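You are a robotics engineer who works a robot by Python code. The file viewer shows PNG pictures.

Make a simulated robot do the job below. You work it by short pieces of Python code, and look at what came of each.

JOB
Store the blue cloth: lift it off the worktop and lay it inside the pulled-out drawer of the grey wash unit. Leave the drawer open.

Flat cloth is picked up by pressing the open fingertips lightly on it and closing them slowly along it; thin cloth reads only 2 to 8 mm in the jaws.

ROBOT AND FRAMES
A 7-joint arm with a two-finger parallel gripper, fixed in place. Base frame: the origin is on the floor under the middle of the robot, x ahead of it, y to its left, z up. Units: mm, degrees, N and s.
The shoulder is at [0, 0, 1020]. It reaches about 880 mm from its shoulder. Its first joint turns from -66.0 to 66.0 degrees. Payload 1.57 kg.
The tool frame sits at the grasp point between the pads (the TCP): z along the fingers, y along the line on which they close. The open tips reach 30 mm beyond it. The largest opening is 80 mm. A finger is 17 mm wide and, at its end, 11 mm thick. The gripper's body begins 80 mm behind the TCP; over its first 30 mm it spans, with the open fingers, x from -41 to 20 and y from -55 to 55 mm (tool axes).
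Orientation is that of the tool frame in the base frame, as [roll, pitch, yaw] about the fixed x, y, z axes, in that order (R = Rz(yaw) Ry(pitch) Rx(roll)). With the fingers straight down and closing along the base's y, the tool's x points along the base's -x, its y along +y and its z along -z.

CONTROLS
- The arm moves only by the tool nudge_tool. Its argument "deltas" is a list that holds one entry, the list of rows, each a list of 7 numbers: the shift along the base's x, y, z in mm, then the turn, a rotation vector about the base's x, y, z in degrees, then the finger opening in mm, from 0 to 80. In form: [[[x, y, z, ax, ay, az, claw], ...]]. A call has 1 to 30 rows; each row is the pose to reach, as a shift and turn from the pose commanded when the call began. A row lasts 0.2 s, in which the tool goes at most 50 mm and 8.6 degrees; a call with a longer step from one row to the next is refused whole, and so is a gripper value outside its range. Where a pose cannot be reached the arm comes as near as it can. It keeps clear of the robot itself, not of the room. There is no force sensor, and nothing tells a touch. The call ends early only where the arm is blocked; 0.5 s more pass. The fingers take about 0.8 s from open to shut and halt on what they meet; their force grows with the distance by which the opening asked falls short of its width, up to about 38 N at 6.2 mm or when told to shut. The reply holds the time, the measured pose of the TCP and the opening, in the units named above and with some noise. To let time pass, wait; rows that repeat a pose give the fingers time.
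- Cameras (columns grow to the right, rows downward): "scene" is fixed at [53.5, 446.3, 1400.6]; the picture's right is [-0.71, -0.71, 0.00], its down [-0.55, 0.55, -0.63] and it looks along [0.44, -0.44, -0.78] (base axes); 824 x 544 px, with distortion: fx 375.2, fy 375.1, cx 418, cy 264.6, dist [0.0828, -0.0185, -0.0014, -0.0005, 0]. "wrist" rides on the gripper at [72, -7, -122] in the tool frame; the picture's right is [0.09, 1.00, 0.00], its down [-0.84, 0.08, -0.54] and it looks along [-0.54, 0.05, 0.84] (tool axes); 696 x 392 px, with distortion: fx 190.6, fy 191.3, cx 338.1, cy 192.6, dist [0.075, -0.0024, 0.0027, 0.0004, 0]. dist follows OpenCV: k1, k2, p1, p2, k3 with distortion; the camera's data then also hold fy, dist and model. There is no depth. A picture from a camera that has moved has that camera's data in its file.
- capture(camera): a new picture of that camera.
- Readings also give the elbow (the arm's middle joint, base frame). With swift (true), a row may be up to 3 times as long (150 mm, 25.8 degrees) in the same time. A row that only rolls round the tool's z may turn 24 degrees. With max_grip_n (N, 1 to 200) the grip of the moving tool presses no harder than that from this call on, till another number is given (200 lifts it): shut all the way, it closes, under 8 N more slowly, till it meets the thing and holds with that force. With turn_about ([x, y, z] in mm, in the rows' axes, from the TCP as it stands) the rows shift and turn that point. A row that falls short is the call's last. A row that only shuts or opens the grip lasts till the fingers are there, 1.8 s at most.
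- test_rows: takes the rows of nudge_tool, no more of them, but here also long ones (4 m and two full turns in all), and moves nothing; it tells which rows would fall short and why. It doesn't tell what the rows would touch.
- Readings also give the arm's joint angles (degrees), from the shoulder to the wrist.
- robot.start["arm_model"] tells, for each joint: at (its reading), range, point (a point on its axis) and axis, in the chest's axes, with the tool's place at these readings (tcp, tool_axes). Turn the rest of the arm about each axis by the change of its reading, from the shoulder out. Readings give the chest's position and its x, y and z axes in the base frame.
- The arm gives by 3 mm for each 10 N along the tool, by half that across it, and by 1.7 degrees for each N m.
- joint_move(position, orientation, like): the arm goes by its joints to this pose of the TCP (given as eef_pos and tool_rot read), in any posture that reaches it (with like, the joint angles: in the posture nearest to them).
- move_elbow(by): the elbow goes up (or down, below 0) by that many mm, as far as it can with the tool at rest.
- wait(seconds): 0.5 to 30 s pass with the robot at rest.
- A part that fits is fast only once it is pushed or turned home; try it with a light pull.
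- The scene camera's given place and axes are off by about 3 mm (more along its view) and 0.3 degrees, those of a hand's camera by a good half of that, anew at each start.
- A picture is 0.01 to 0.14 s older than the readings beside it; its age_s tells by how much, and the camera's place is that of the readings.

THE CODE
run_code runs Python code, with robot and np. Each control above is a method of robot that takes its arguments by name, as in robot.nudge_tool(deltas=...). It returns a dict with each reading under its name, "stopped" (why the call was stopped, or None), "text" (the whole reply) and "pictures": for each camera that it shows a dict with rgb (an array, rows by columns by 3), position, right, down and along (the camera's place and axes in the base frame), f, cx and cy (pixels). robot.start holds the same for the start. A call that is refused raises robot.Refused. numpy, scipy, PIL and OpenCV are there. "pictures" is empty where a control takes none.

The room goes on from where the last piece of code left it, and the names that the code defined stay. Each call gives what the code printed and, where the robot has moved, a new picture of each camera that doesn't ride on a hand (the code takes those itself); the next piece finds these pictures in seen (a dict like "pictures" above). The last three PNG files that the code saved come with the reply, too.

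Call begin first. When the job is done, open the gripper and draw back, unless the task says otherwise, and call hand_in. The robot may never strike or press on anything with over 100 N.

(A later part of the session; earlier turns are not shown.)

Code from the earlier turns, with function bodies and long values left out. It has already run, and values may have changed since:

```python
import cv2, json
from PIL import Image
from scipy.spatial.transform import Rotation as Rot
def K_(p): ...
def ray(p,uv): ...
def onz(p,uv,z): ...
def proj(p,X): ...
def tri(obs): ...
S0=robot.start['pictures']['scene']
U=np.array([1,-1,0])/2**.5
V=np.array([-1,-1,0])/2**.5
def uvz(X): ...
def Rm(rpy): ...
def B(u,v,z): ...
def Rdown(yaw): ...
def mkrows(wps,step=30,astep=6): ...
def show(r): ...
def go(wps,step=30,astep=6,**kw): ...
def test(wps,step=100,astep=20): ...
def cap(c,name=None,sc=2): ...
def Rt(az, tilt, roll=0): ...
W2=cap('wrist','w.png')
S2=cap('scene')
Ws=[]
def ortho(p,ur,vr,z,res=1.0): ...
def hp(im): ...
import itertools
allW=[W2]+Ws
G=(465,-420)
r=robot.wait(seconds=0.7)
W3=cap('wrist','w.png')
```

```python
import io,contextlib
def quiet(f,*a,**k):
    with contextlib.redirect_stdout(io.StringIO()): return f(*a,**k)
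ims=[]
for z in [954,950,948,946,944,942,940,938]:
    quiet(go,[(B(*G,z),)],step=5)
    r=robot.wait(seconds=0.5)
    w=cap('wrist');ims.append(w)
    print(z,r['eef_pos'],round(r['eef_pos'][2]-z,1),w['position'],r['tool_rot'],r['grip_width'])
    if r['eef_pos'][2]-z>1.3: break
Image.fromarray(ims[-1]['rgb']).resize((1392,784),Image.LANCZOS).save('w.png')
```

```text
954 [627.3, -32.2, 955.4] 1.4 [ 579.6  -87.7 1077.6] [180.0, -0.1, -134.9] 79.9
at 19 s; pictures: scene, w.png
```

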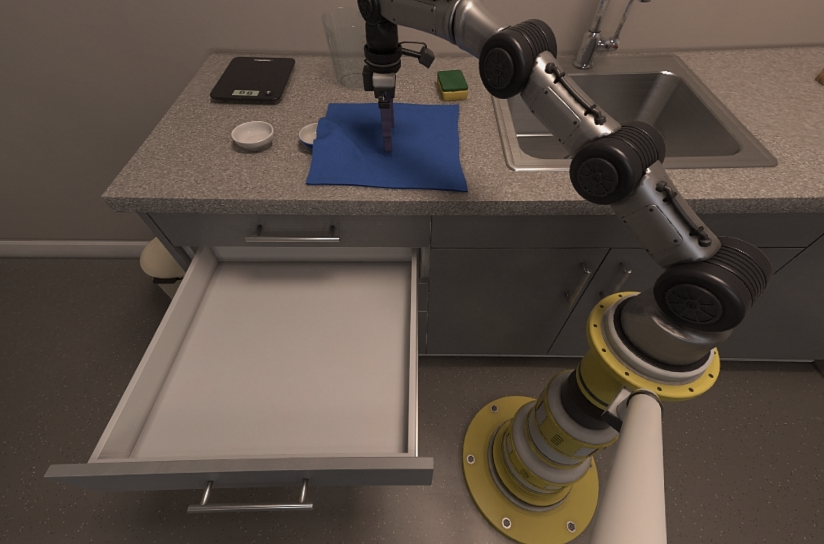

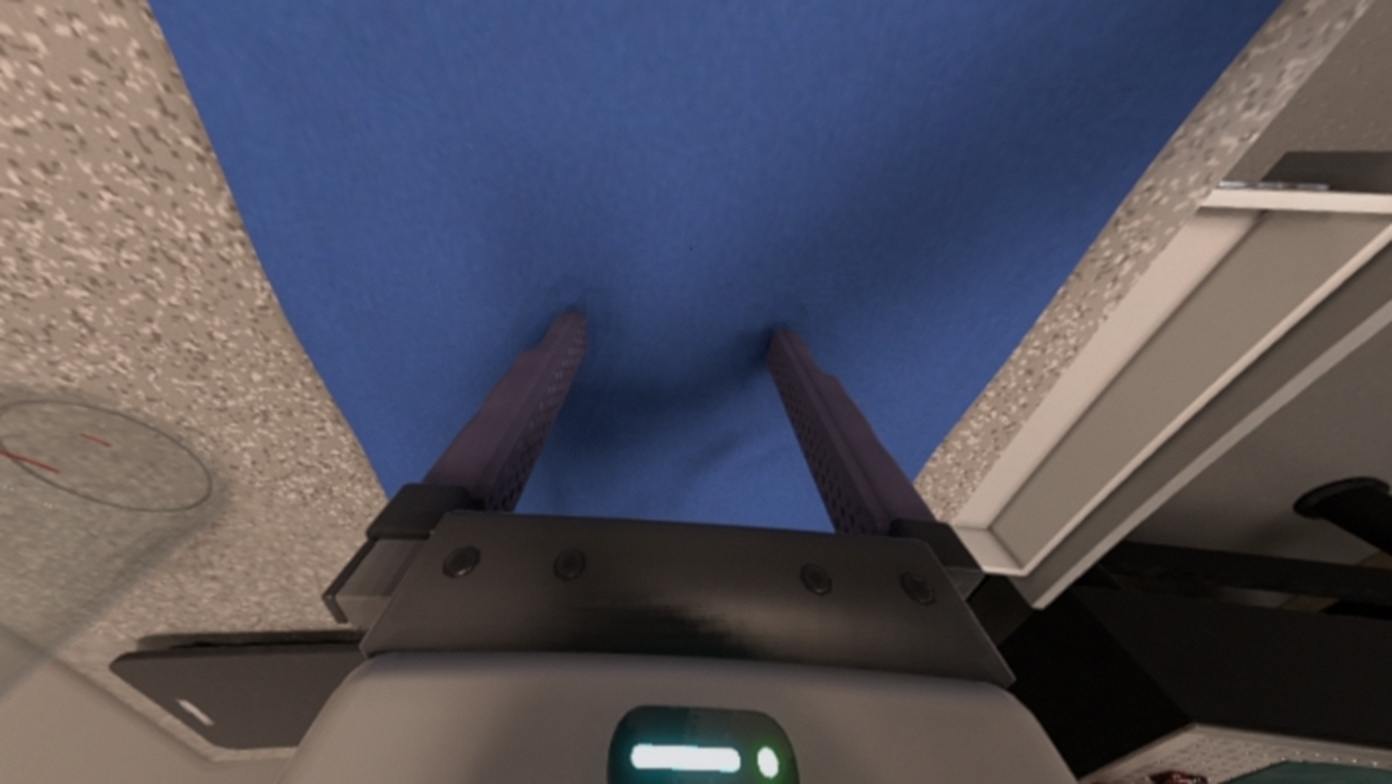

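```python
def flow(a,b):
    ga=cv2.cvtColor(a['rgb'],cv2.COLOR_RGB2GRAY);gb=cv2.cvtColor(b['rgb'],cv2.COLOR_RGB2GRAY)
    m=np.zeros_like(ga);m[20:170,25:70]=255
    p0=cv2.goodFeaturesToTrack(ga,80,0.02,5,mask=m)
    p1,st,_=cv2.calcOpticalFlowPyrLK(ga,gb,p0,None,winSize=(21,21),maxLevel=3)
    return np.median((p1-p0)[st[:,0]==1,0],0)
print('965->954',flow(W3,ims[-1]))
for z in [952,950,948,946,944,942,940]:
    quiet(go,[(B(*G,z),)],step=5)
    r=robot.wait(seconds=0.5)
    w=cap('wrist');f=flow(ims[-1],w);ims.append(w)
    print(z,r['eef_pos'],round(r['eef_pos'][2]-z,1),w['position'],r['tool_rot'],r['grip_width'],f)
    if r['eef_pos'][2]-z>2.6: break
Image.fromarray(ims[-1]['rgb']).resize((1392,784),Image.LANCZOS).save('w.png')
```

```text
965->954 [ 5.7 34.7]
952 [626.4, -32.5, 951.9] -0.1 [ 580.5  -86.9 1075.7] [180.0, -0.1, -134.9] 79.9 [-5.6  0. ]
950 [626.0, -30.5, 951.3] 1.3 [ 581.   -86.9 1073.6] [180.0, -0.1, -134.9] 79.9 [-3.7  0.5]
948 [626.9, -30.5, 947.9] -0.1 [ 581.   -86.7 1071.3] [180.0, -0.1, -134.9] 79.9 [-4.9  0.6]
946 [626.5, -30.3, 945.6] -0.4 [ 581.6  -87.4 1068.7] [180.0, -0.1, -134.9] 79.9 [-4.5 -0.6]
944 [625.7, -30.3, 943.8] -0.2 [ 580.9  -87.8 1066.8] [180.0, -0.1, -134.9] 79.9 [-3.2  0.3]
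942 [625.3, -31.2, 943.3] 1.3 [ 579.5  -86.4 1066.2] [180.0, -0.1, -134.9] 79.9 [38.9 65. ]
940 [625.2, -31.0, 943.2] 3.2 [ 580.3  -86.7 1066.3] [-179.9, 0.0, -134.9] 79.9 [-0.5 -0.3]
at 25 s; pictures: scene, w.png
```

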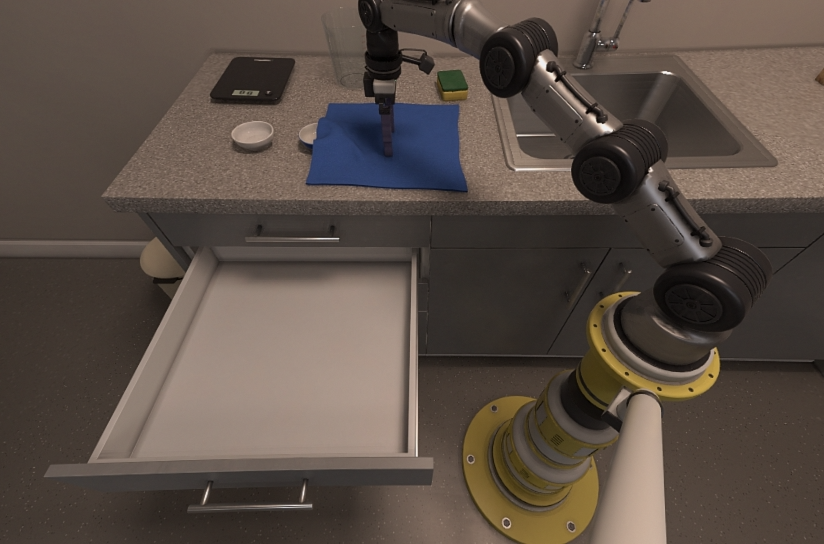

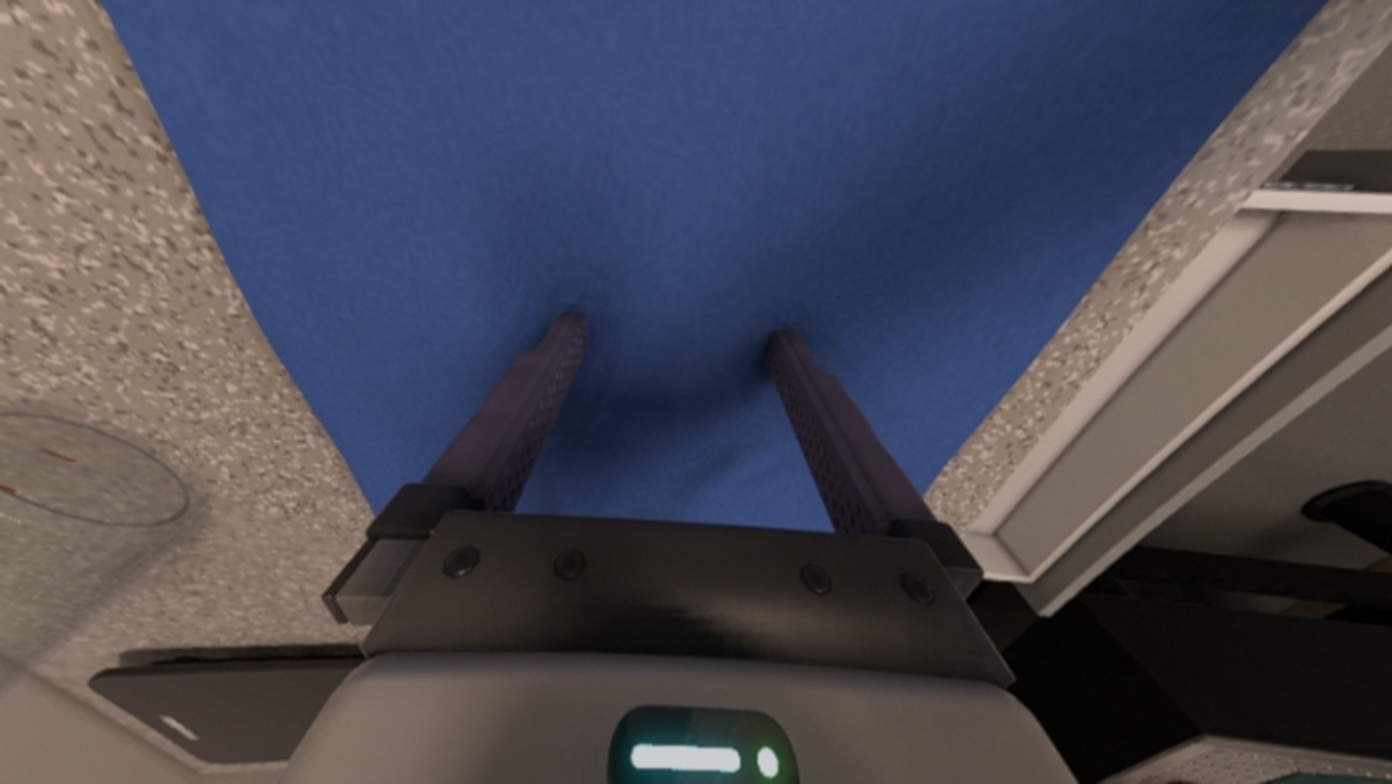

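```python
go([(B(*G,941.3),)])
go([(None,None,60),(None,None,56)]*0+[(None,None,g) for g in np.linspace(76,0,20)]+[(None,None,0)]*3)
r=robot.wait(seconds=0.5);show(r)
W4=cap('wrist','w.png')
S=cap('scene');Image.fromarray(S['rgb'][60:220,270:500]).resize((1150,800),Image.LANCZOS).save('s.png')
```

```text
t 25.8 pos [625.1, -31.0, 943.3] uvz [ 463.9 -420.1  943.3] rot [-179.9, 0.0, -134.9] g 79.9 q [2.8, 60.1, 0.1, 38.3, -0.1, 81.5, -47.8] elbow [333.5, -16.0, 1178.8] stopped None
t 35.0 pos [625.4, -30.8, 943.7] uvz [ 464.  -420.4  943.7] rot [-180.0, 0.2, -135.1] g 5.0 q [2.9, 60.2, 0.1, 38.1, 0.1, 81.5, -47.8] elbow [333.3, -15.2, 1179.1] stopped None
t 35.5 pos [625.4, -30.8, 943.7] uvz [ 464.  -420.4  943.7] rot [-180.0, 0.2, -135.1] g 5.0 q [2.9, 60.2, 0.1, 38.1, 0.1, 81.5, -47.8] elbow [333.3, -15.2, 1179.1] stopped None
at 36 s; pictures: scene, w.png, s.png
```

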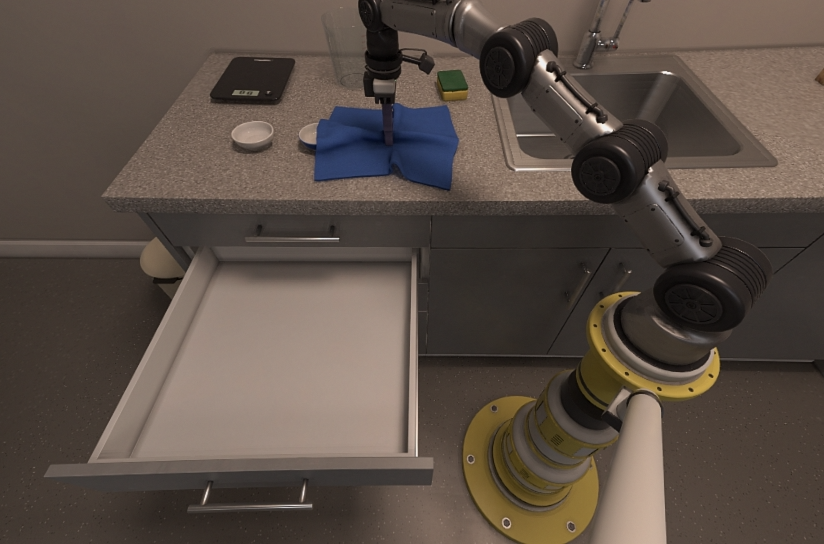

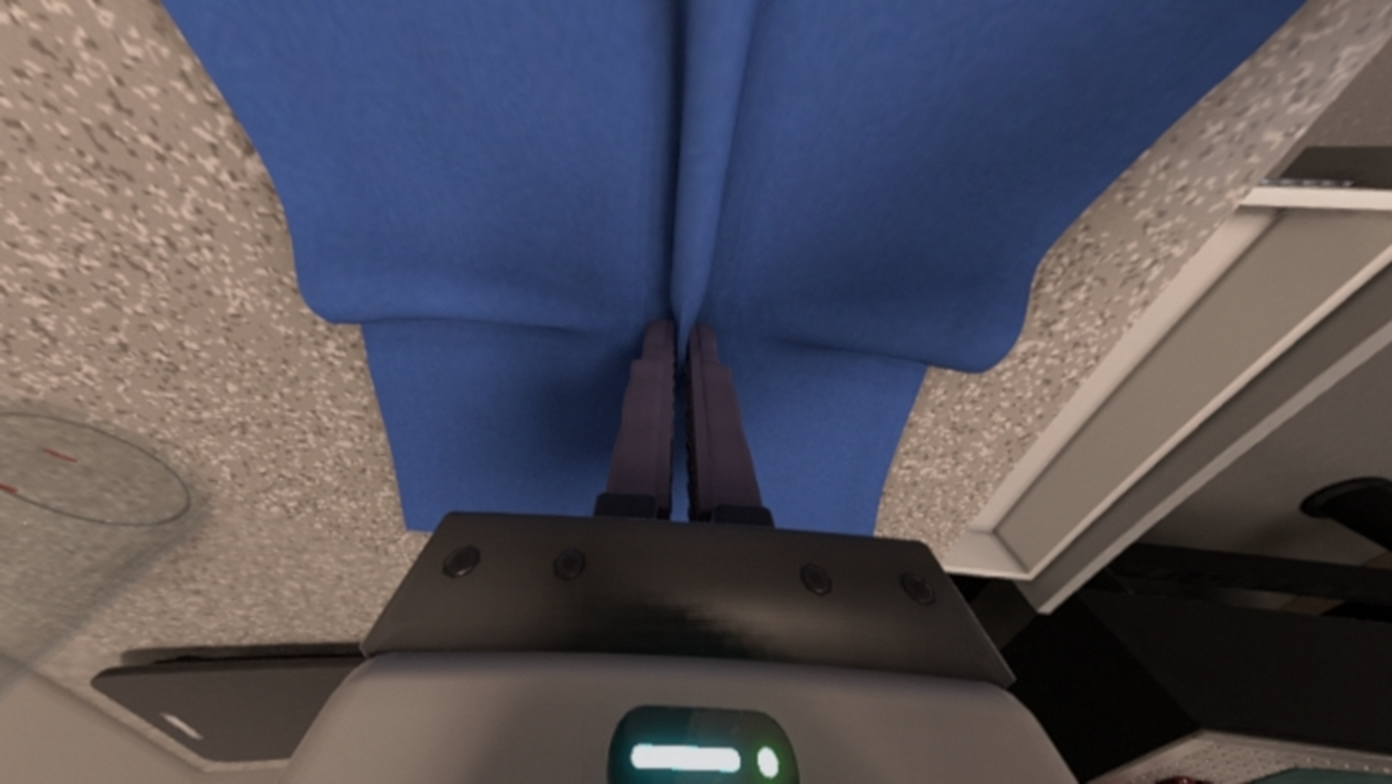

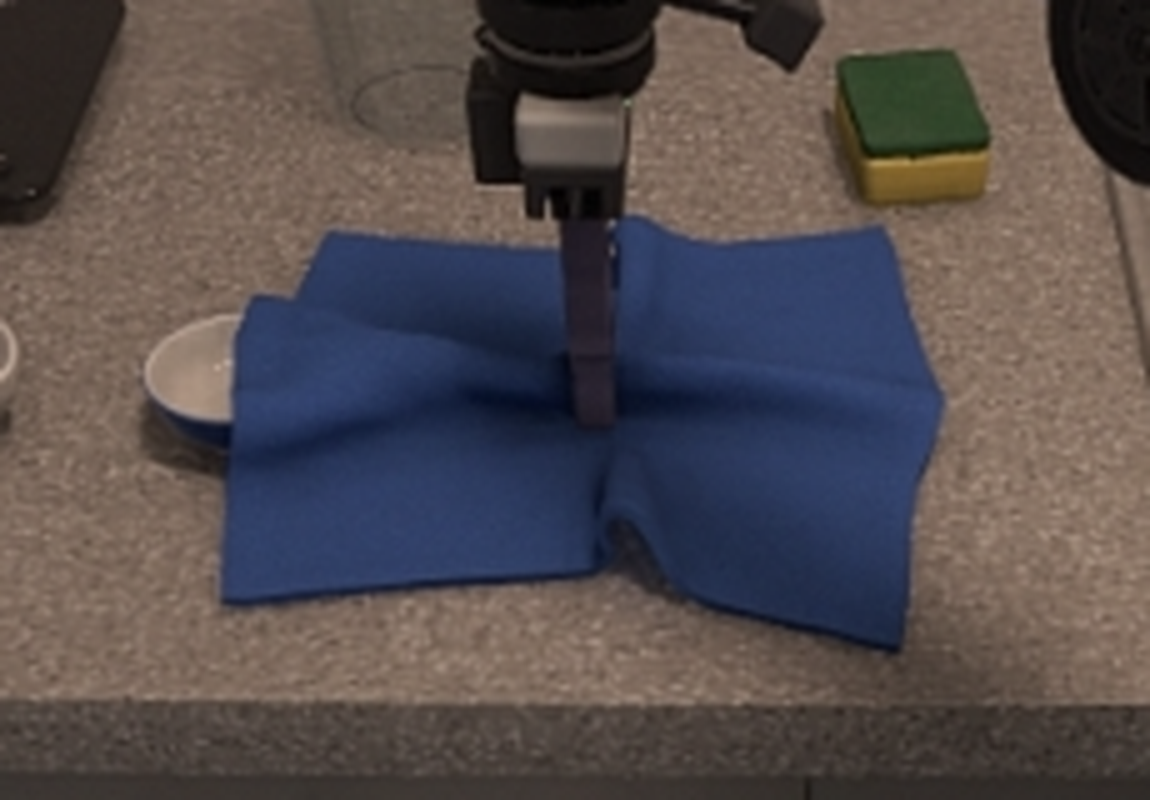

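```python
go([(B(462,-417,975),),(B(452,-400,1025),)],step=6)
W=cap('wrist','w.png')
S=cap('scene');Image.fromarray(S['rgb'][60:220,270:500]).resize((1150,800),Image.LANCZOS).save('s.png')
```

```text
t 38.9 pos [602.5, -35.8, 1025.4] uvz [ 451.3 -400.7 1025.4] rot [-180.0, 0.1, -135.1] g 5.0 q [3.5, 54.3, -2.5, 38.6, 0.1, 89.6, -48.4] elbow [310.7, -19.0, 1220.6] stopped None
at 39 s; pictures: scene, w.png, s.png
```

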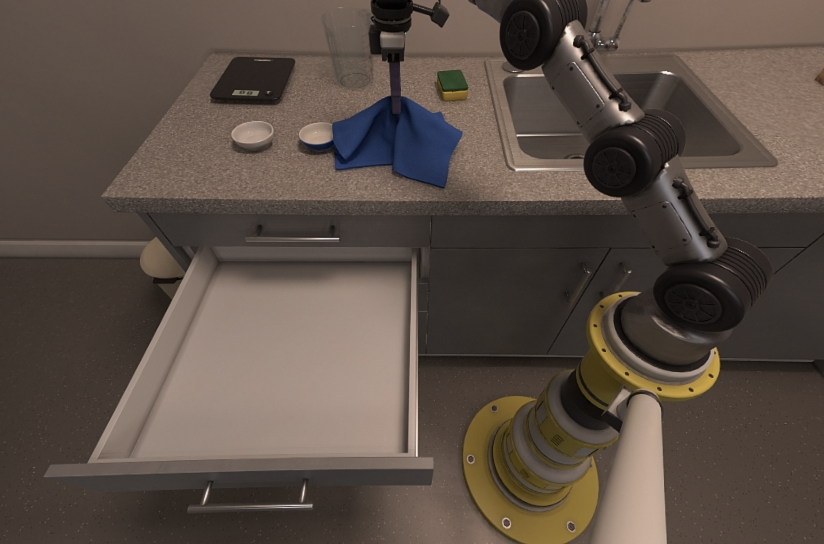

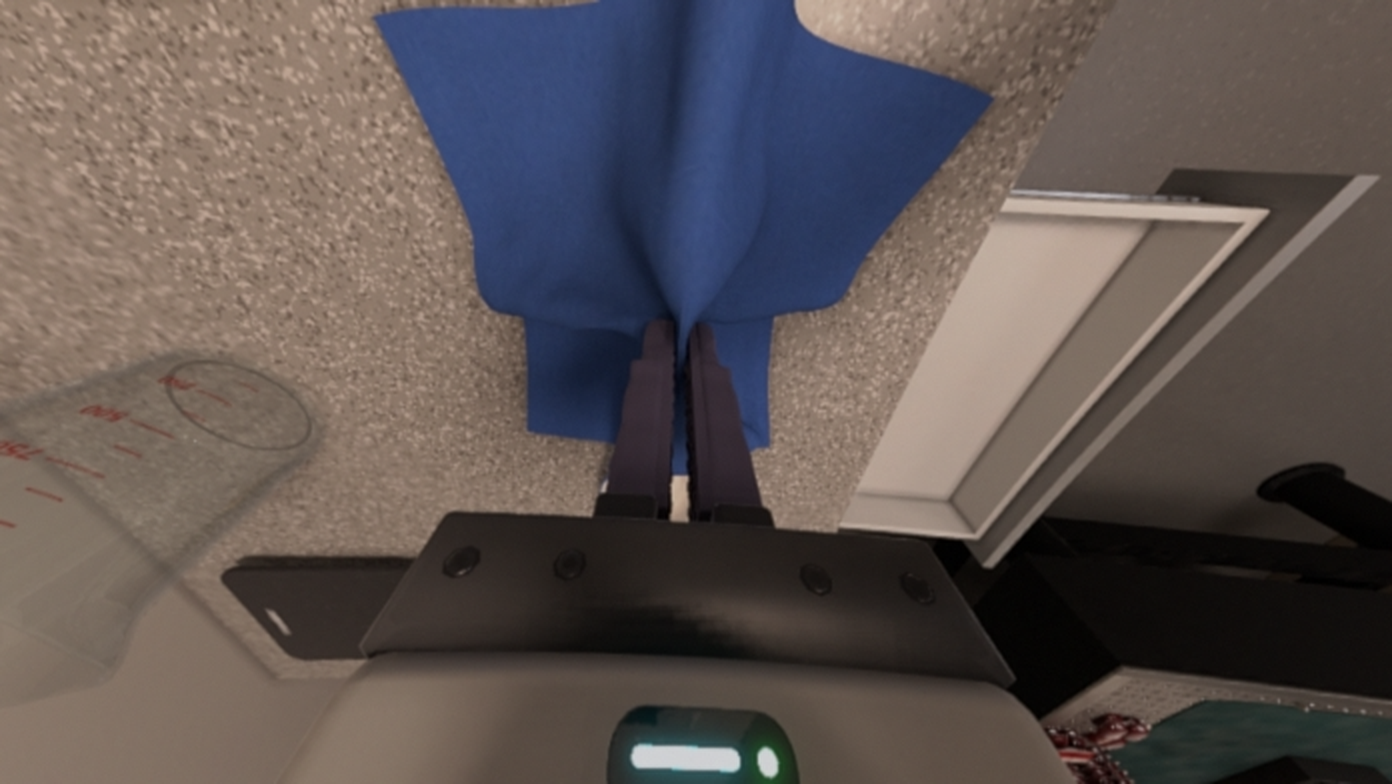

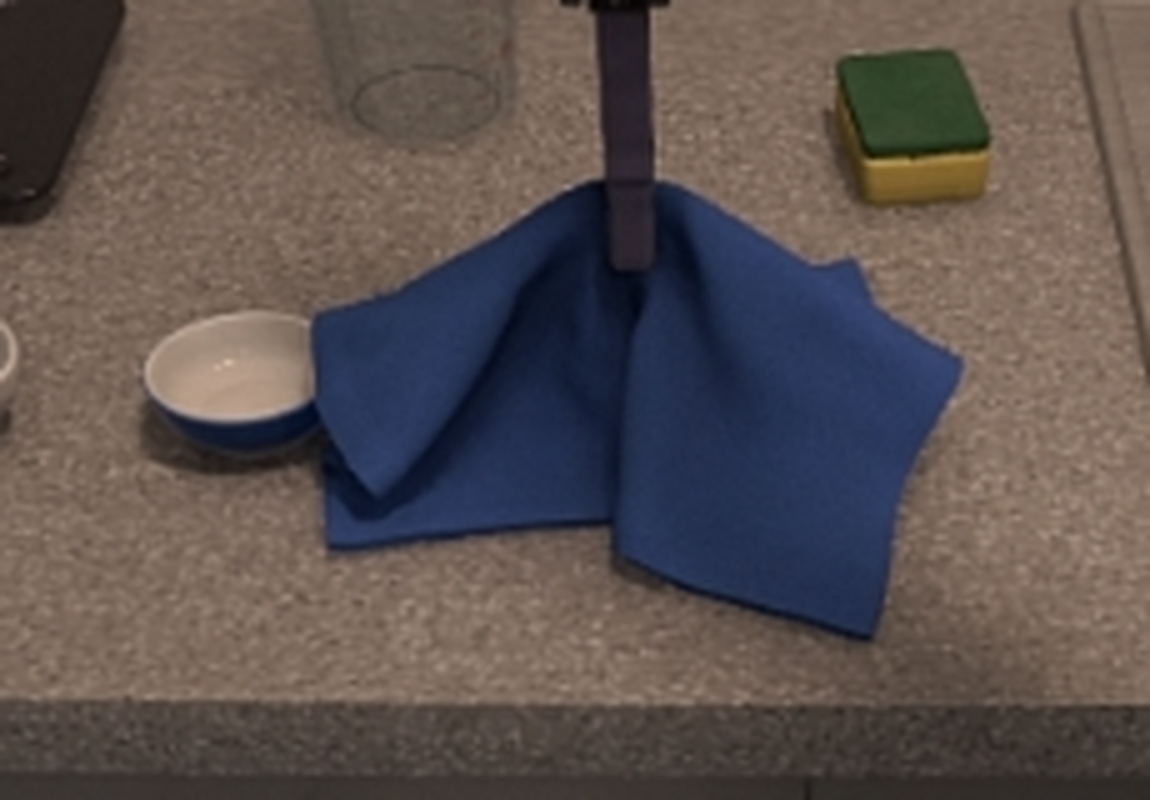

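```python
Rl=Rot.from_euler('y',-12,degrees=True)*Rdown(45)
wps=[(B(430,-375,1090),),(B(390,-360,1190),Rl)]
t=test(wps,step=30,astep=5)
if 'every row' in t['text']:
    go(wps,step=10,astep=3)
    W=cap('wrist','w.png')
```

```text
every row is in reach
t 43.2 pos [531.1, -19.8, 1191.2] uvz [ 389.5 -361.5 1191.2] rot [-171.6, 8.2, -134.2] g 5.0 q [2.3, 31.0, -3.8, 53.0, 0.4, 88.1, -47.5] elbow [205.3, -9.7, 1330.0] stopped None
at 43 s; pictures: scene, w.png
```

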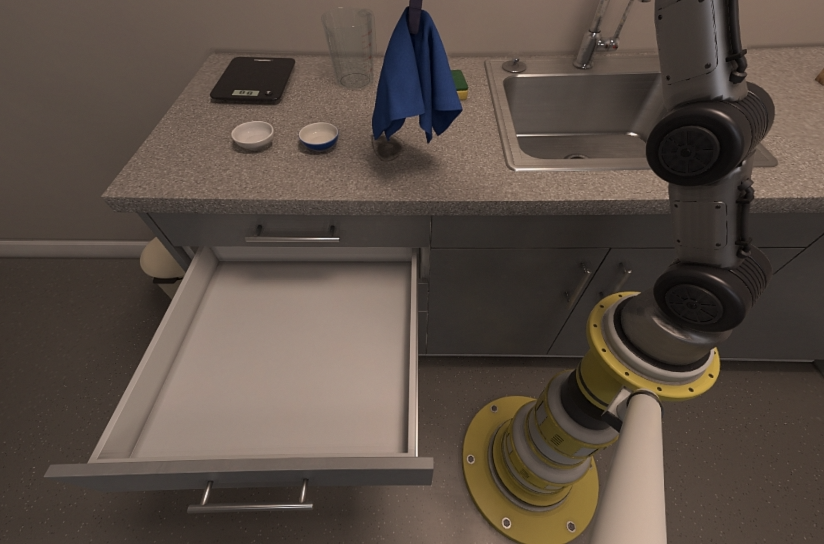

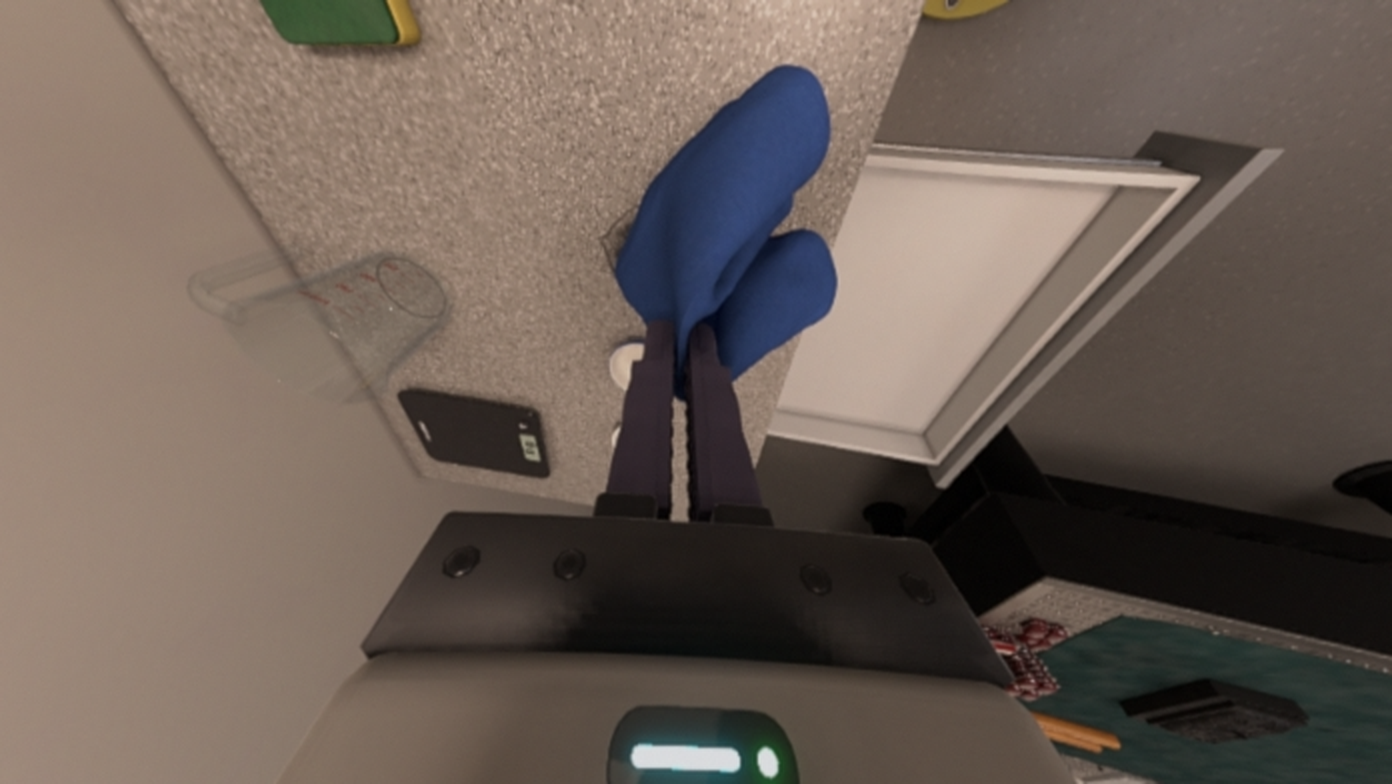

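```python
S=cap('scene');Image.fromarray(S['rgb'][100:190,330:460]).resize((1300,900),Image.LANCZOS).save('s.png')
Image.fromarray(W['rgb'][80:170,260:390]).resize((1300,900),Image.LANCZOS).save('w.png')
print(uvz(onz(S,(388,148),911)),uvz(onz(W,(305,120),911)))
```

```text
[ 447.7 -420.   911. ] [ 500.1 -427.2  911. ]
at 46 s; pictures: s.png, w.png
```

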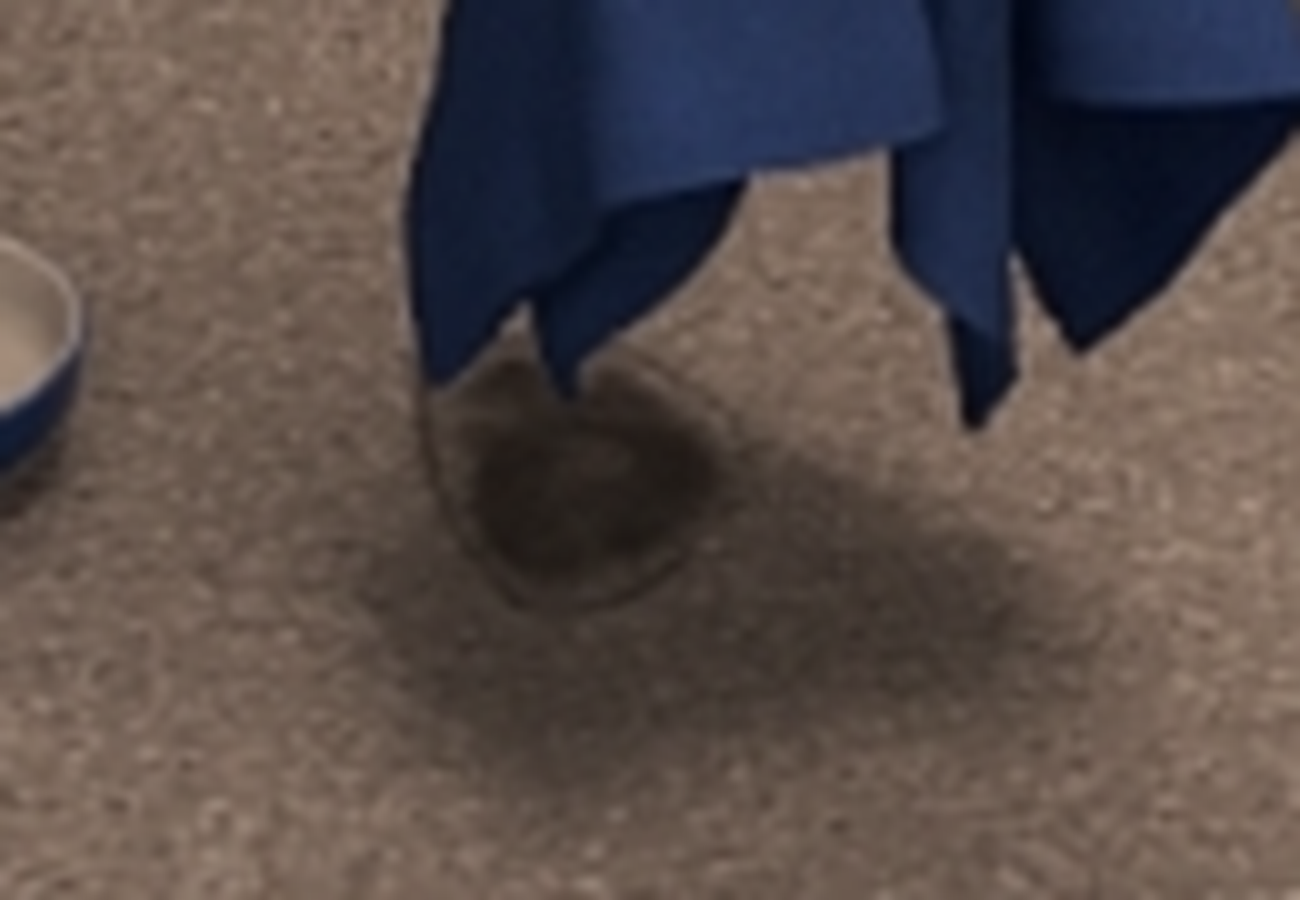

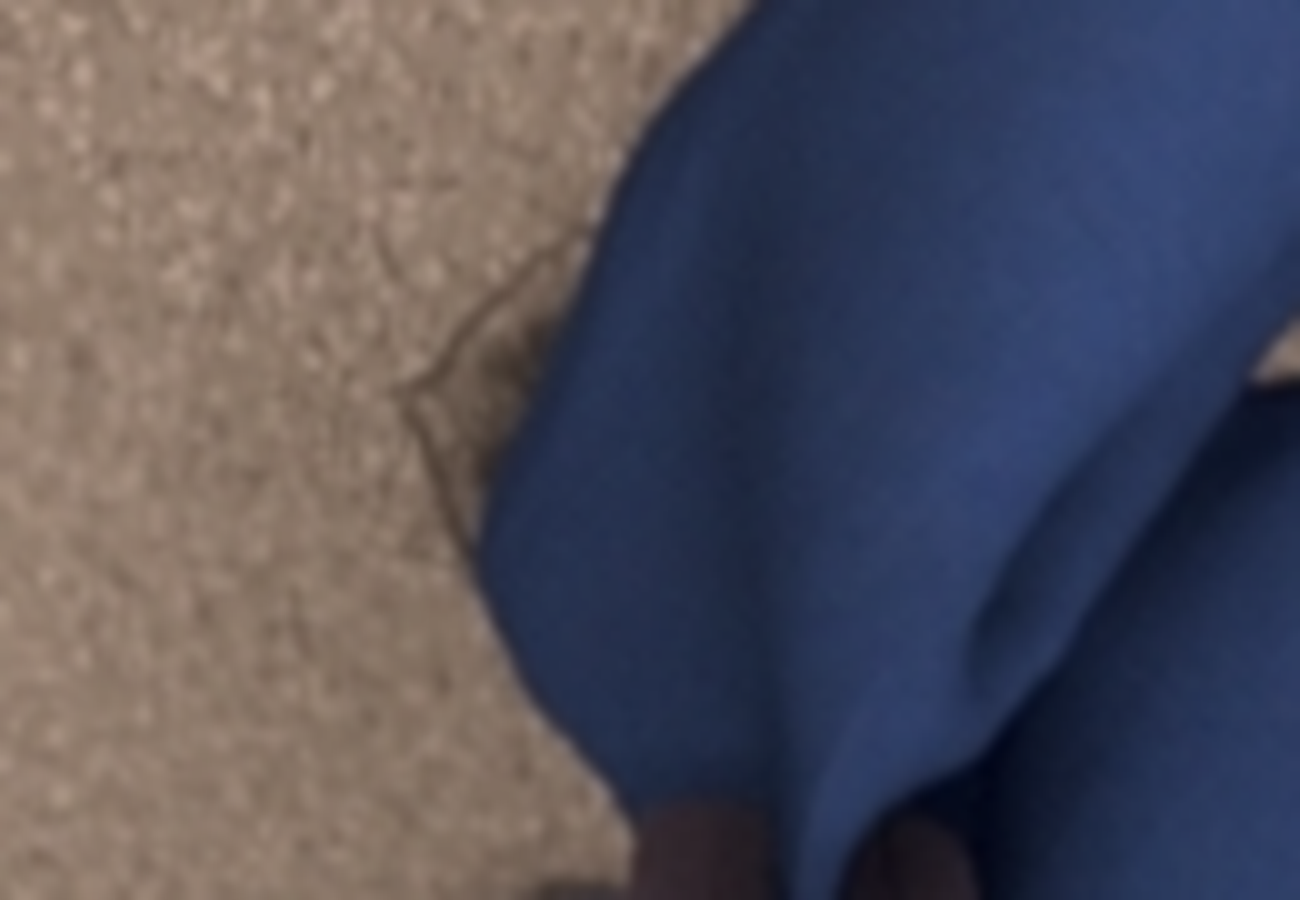

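```python
Rl2=Rot.from_rotvec(np.radians(12)*np.array([np.sin(np.radians(28)),-np.cos(np.radians(28)),0]))*Rdown(45)
w1=[(B(280,-430,1195),),(B(130,-510,1185),Rl2)]
w2=[(B(130,-595,920),Rdown(45))]
t=test(w1+w2+[(B(130,-595,850),),(B(-10,-595,680),)],step=40,astep=5)
if 'every row' in t['text']:
    go(w1,step=15,astep=3)
    go(w2,step=15,astep=3)
    robot.wait(seconds=1)
    W=cap('wrist','w.png')
```

```text
every row is in reach
t 50.7 pos [453.1, 270.3, 1184.2] uvz [ 129.3 -511.5 1184.2] rot [-176.6, 11.2, -134.8] g 5.0 q [-31.0, 28.9, -1.8, 55.1, -0.5, 86.0, -13.8] elbow [169.5, 104.1, 1333.4] stopped None
t 55.0 pos [513.3, 329.2, 921.2] uvz [ 130.2 -595.7  921.2] rot [179.9, 0.2, -134.9] g 5.0 q [-32.6, 53.5, 6.0, 47.4, 0.2, 72.9, -12.5] elbow [270.6, 177.1, 1199.0] stopped None
at 56 s; pictures: scene, w.png
```

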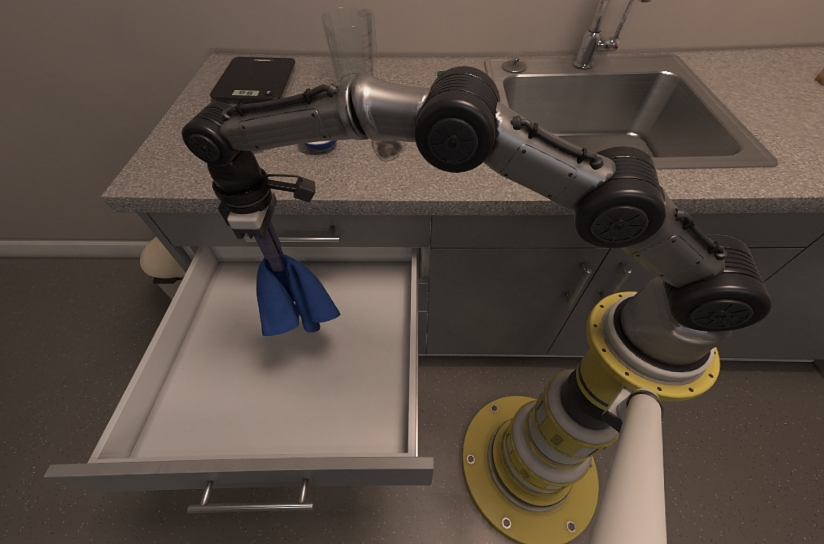

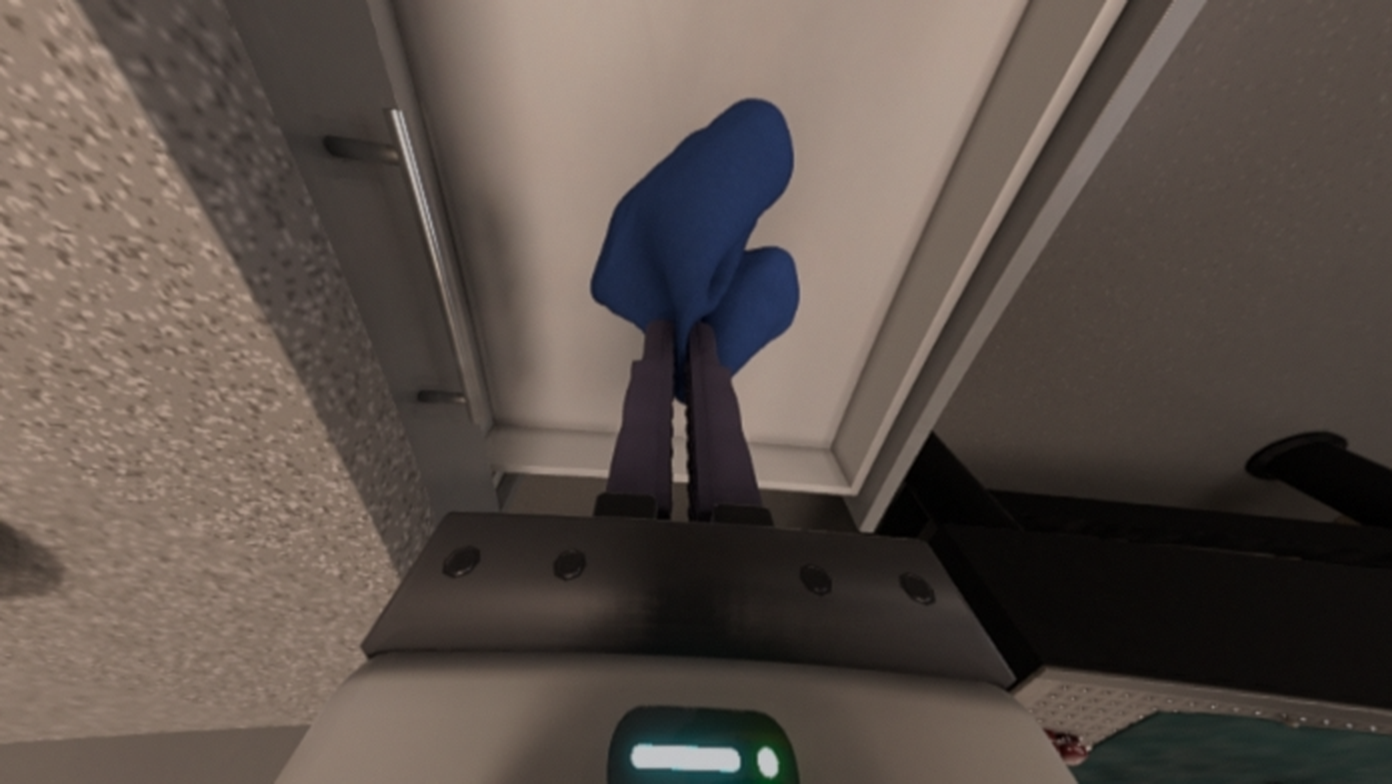

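```python
go([(B(160,-605,870),),(B(130,-605,830),),(B(50,-605,760),),(B(5,-605,710),)],step=12)
robot.wait(seconds=0.5)
W=cap('wrist','w.png')
S=cap('scene');Image.fromarray(S['rgb'][220:500,80:440]).resize((1080,840),Image.LANCZOS).save('s.png')
```

```text
t 62.1 pos [432.0, 425.3, 710.3] uvz [   4.7 -606.2  710.3] rot [-180.0, 0.2, -134.9] g 5.0 q [-44.5, 70.2, 8.9, 49.5, 0.0, 51.3, -0.5] elbow [259.4, 252.8, 1089.5] stopped None
at 63 s; pictures: scene, w.png, s.png
```

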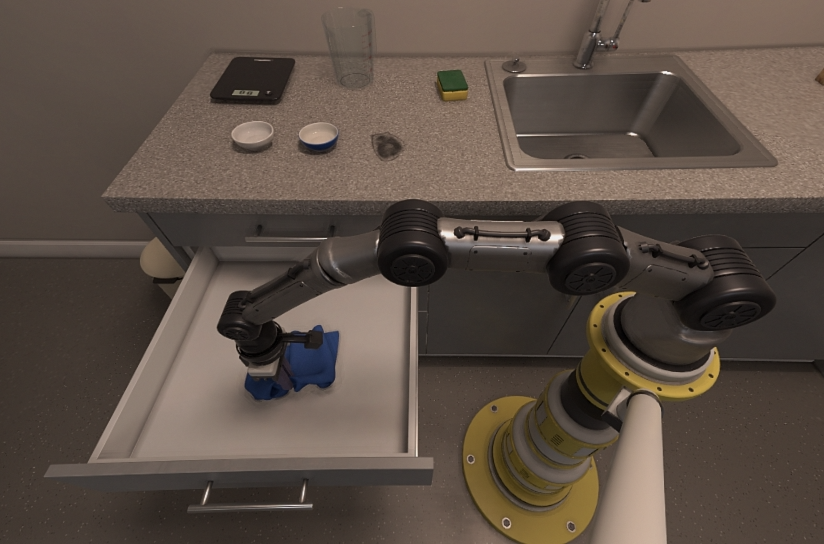

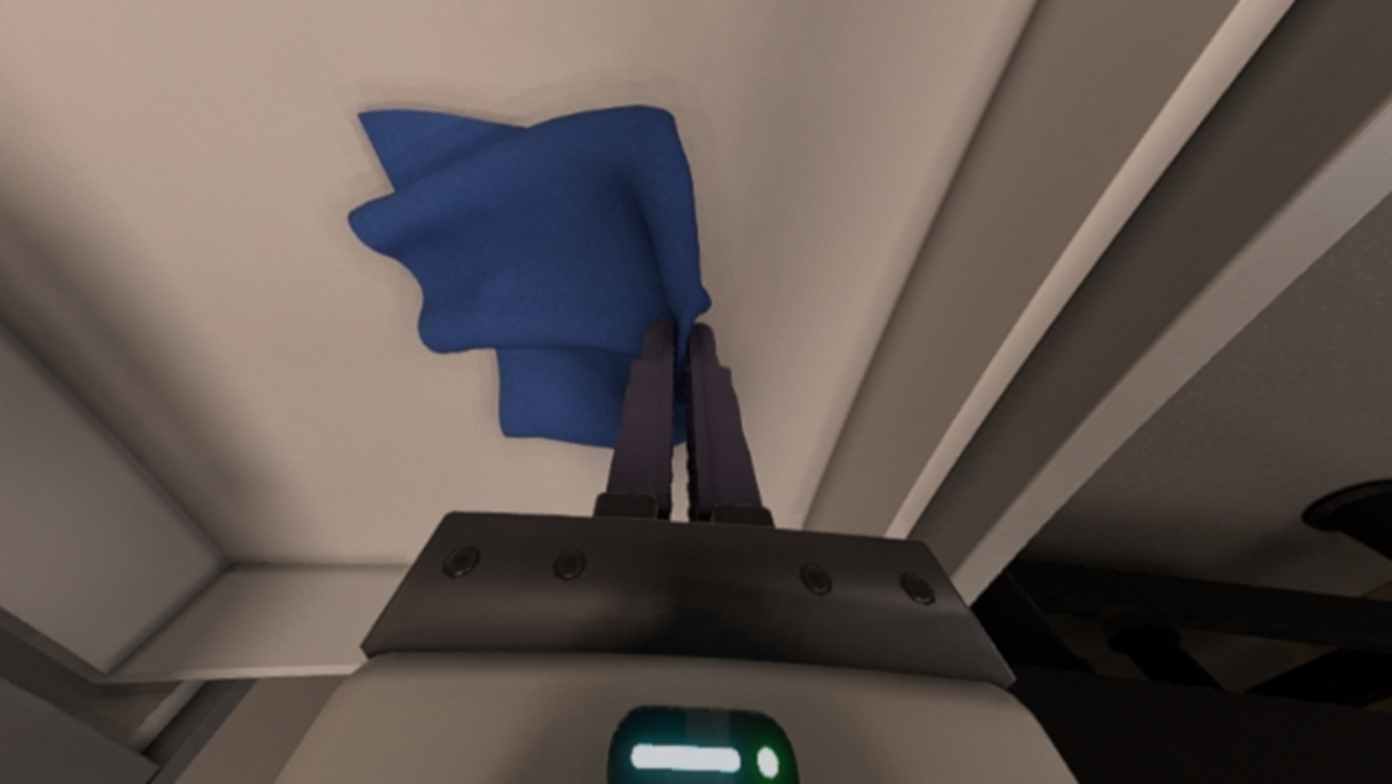

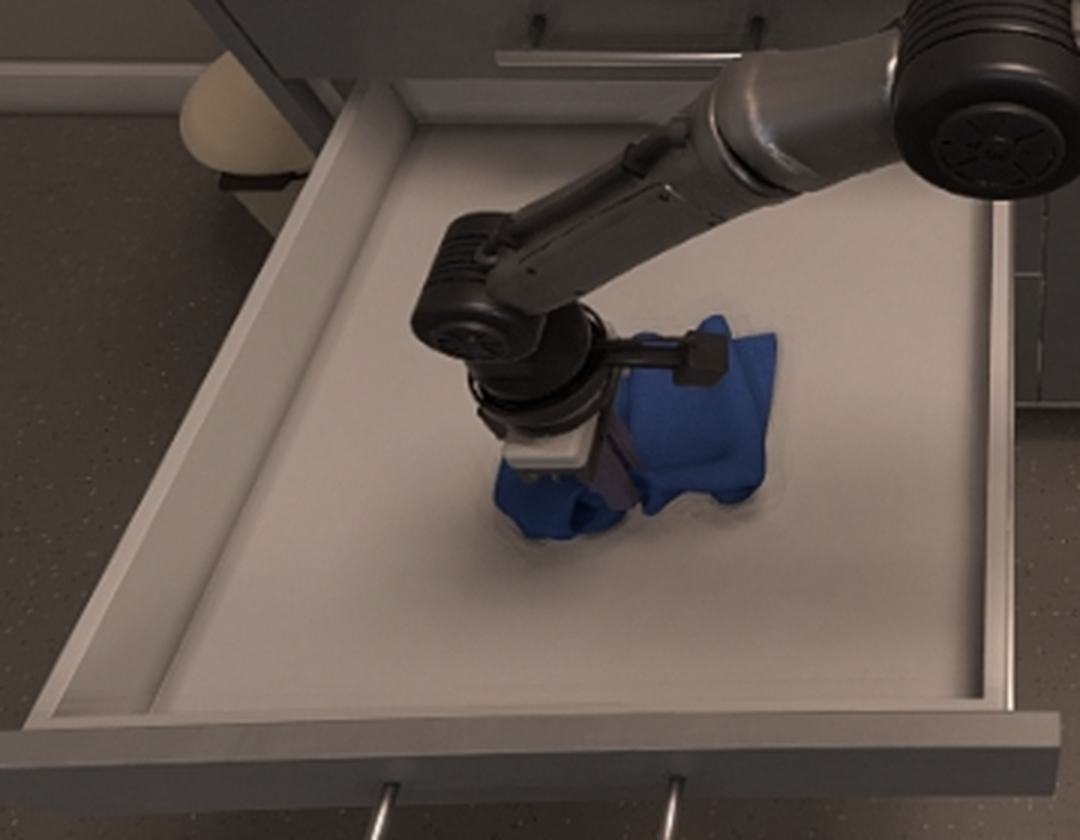

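```python
go([(B(-20,-605,683),)],step=6)
go([(None,None,g) for g in (12,20,30,42)])
robot.wait(seconds=0.7)
Wa=cap('wrist','w0.png')
go([(B(-20,-605,760),),(B(20,-580,840),None,80)],step=12)
robot.wait(seconds=0.7)
Wb=cap('wrist','w.png')
```

```text
t 64.3 pos [414.9, 444.0, 683.5] uvz [ -20.6 -607.3  683.5] rot [180.0, 0.2, -135.1] g 5.0 q [-47.0, 73.4, 9.1, 47.4, 0.0, 50.0, 2.0] elbow [246.9, 264.8, 1067.2] stopped None
t 65.7 pos [414.9, 444.1, 683.3] uvz [ -20.6 -607.4  683.3] rot [-179.9, 0.1, -134.9] g 41.8 q [-47.0, 73.5, 9.1, 47.3, -0.1, 50.0, 2.0] elbow [246.9, 264.8, 1067.2] stopped None
t 69.8 pos [425.5, 395.8, 840.7] uvz [  21.  -580.7  840.7] rot [-179.9, 0.0, -134.9] g 80.0 q [-42.9, 52.2, 9.6, 61.2, 0.0, 57.1, -2.2] elbow [235.9, 219.4, 1199.4] stopped None
at 71 s; pictures: scene, w0.png, w.png
```

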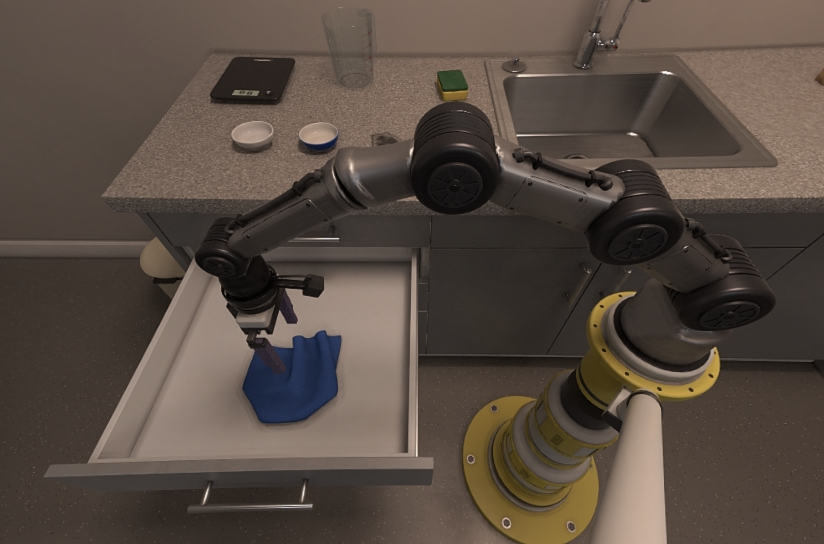

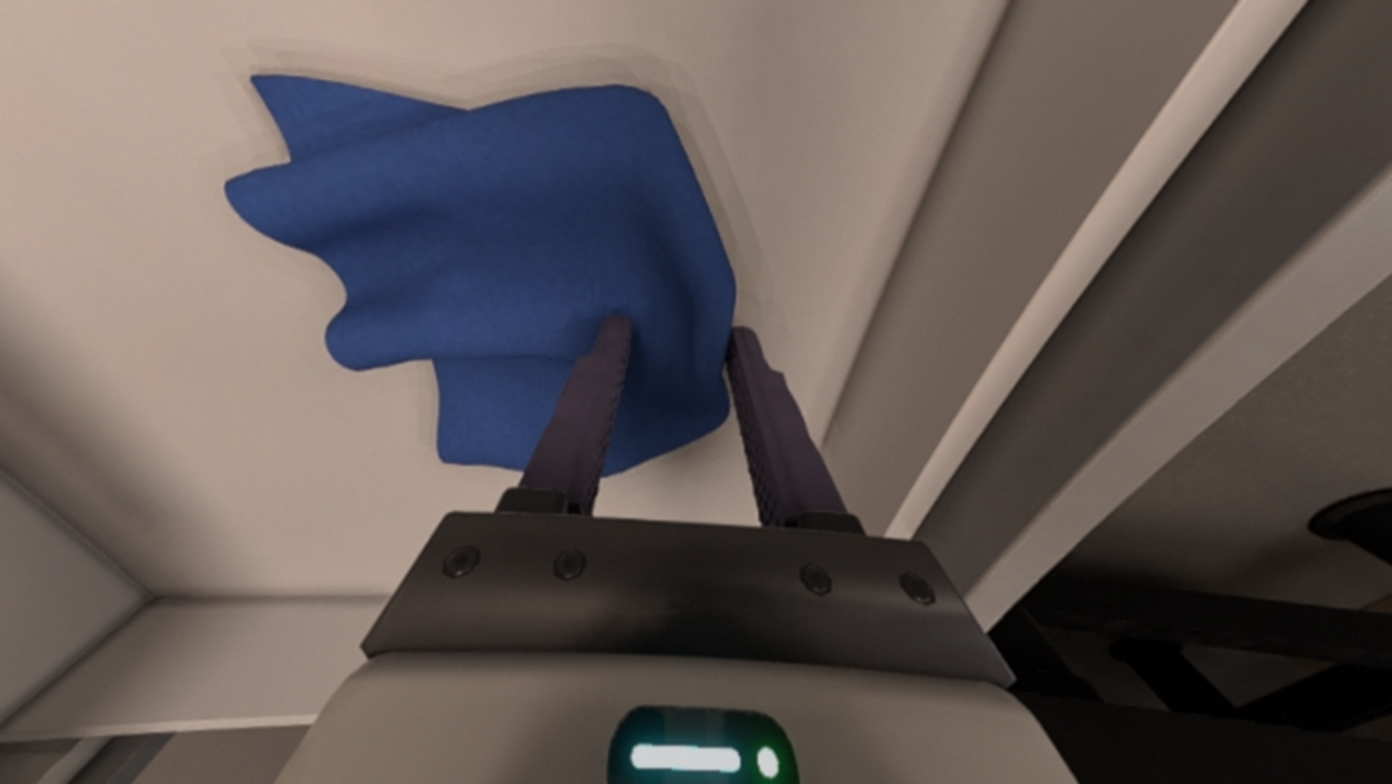

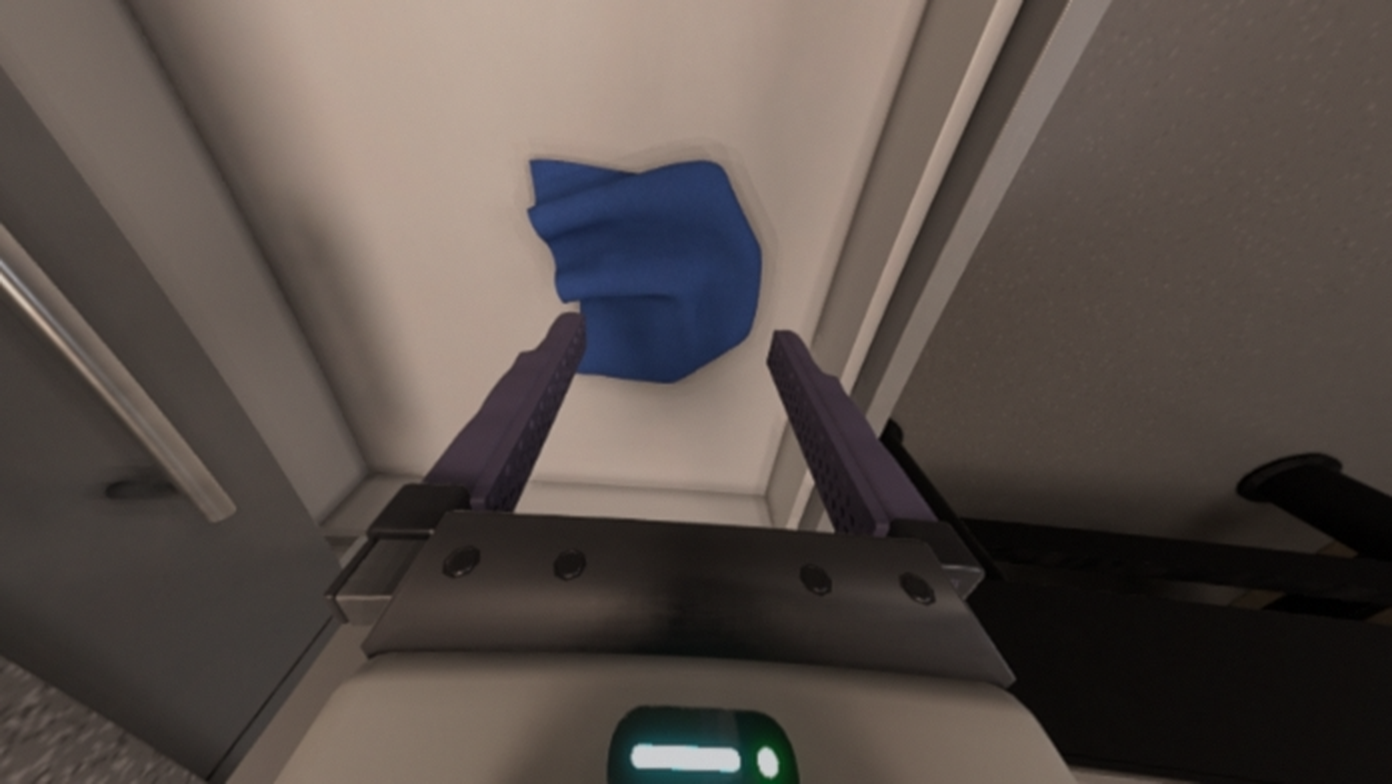

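```python
for n,a,b in [('ridge1',(226,184),(528,210)),('corner',(251,75),(530,160)),('ridge2',(327,345),(559,292))]:
    X,e=tri([(Wa,np.array(a)/2),(Wb,np.array(b)/2)]);print(n,uvz(X),e)
go([(B(20,-380,930),)],step=20)
robot.wait(seconds=2)
S=cap('scene')
Image.fromarray(S['rgb'][220:500,80:440]).resize((1080,840),Image.LANCZOS).save('s.png')
a=S0['rgb'][0:220,180:520];b=S['rgb'][0:220,180:520]
Image.fromarray(np.vstack([a,b])).resize((1020,1320),Image.LANCZOS).save('c.png')
def shift(box):
    x0,y0,x1,y1=box
    m=cv2.matchTemplate(S['rgb'][y0-8:y1+8,x0-8:x1+8],S0['rgb'][y0:y1,x0:x1],cv2.TM_CCOEFF_NORMED)
    return np.array(np.unravel_index(m.argmax(),m.shape))-8,round(float(m.max()),2)
for n,bx in dict(white=(228,118,278,154),blue=(295,120,311,150),scale=(208,54,298,106),sponge=(434,67,471,101),drawer=(180,470,330,520)).items(): print(n,shift(bx))
```

```text
ridge1 [ 130.7 -565.1  657. ] [0.6, 0.6]
corner [ 135.6 -536.3  624.1] [0.2, 0.2]
ridge2 [ 109.5 -615.4  673. ] [1.7, 1.7]
t 73.2 pos [283.3, 253.9, 928.2] uvz [  20.8 -379.9  928.2] rot [-179.9, 0.0, -134.9] g 80.0 q [-41.9, 11.7, 20.9, 104.2, 0.0, 43.3, -3.2] elbow [120.5, 108.5, 1341.6] stopped None
white (array([0, 0]), 1.0)
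blue (array([0, 0]), 0.99)
scale (array([0, 0]), 1.0)
sponge (array([0, 0]), 0.77)
drawer (array([0, 0]), 0.99)
at 75 s; pictures: scene, s.png, c.png
```

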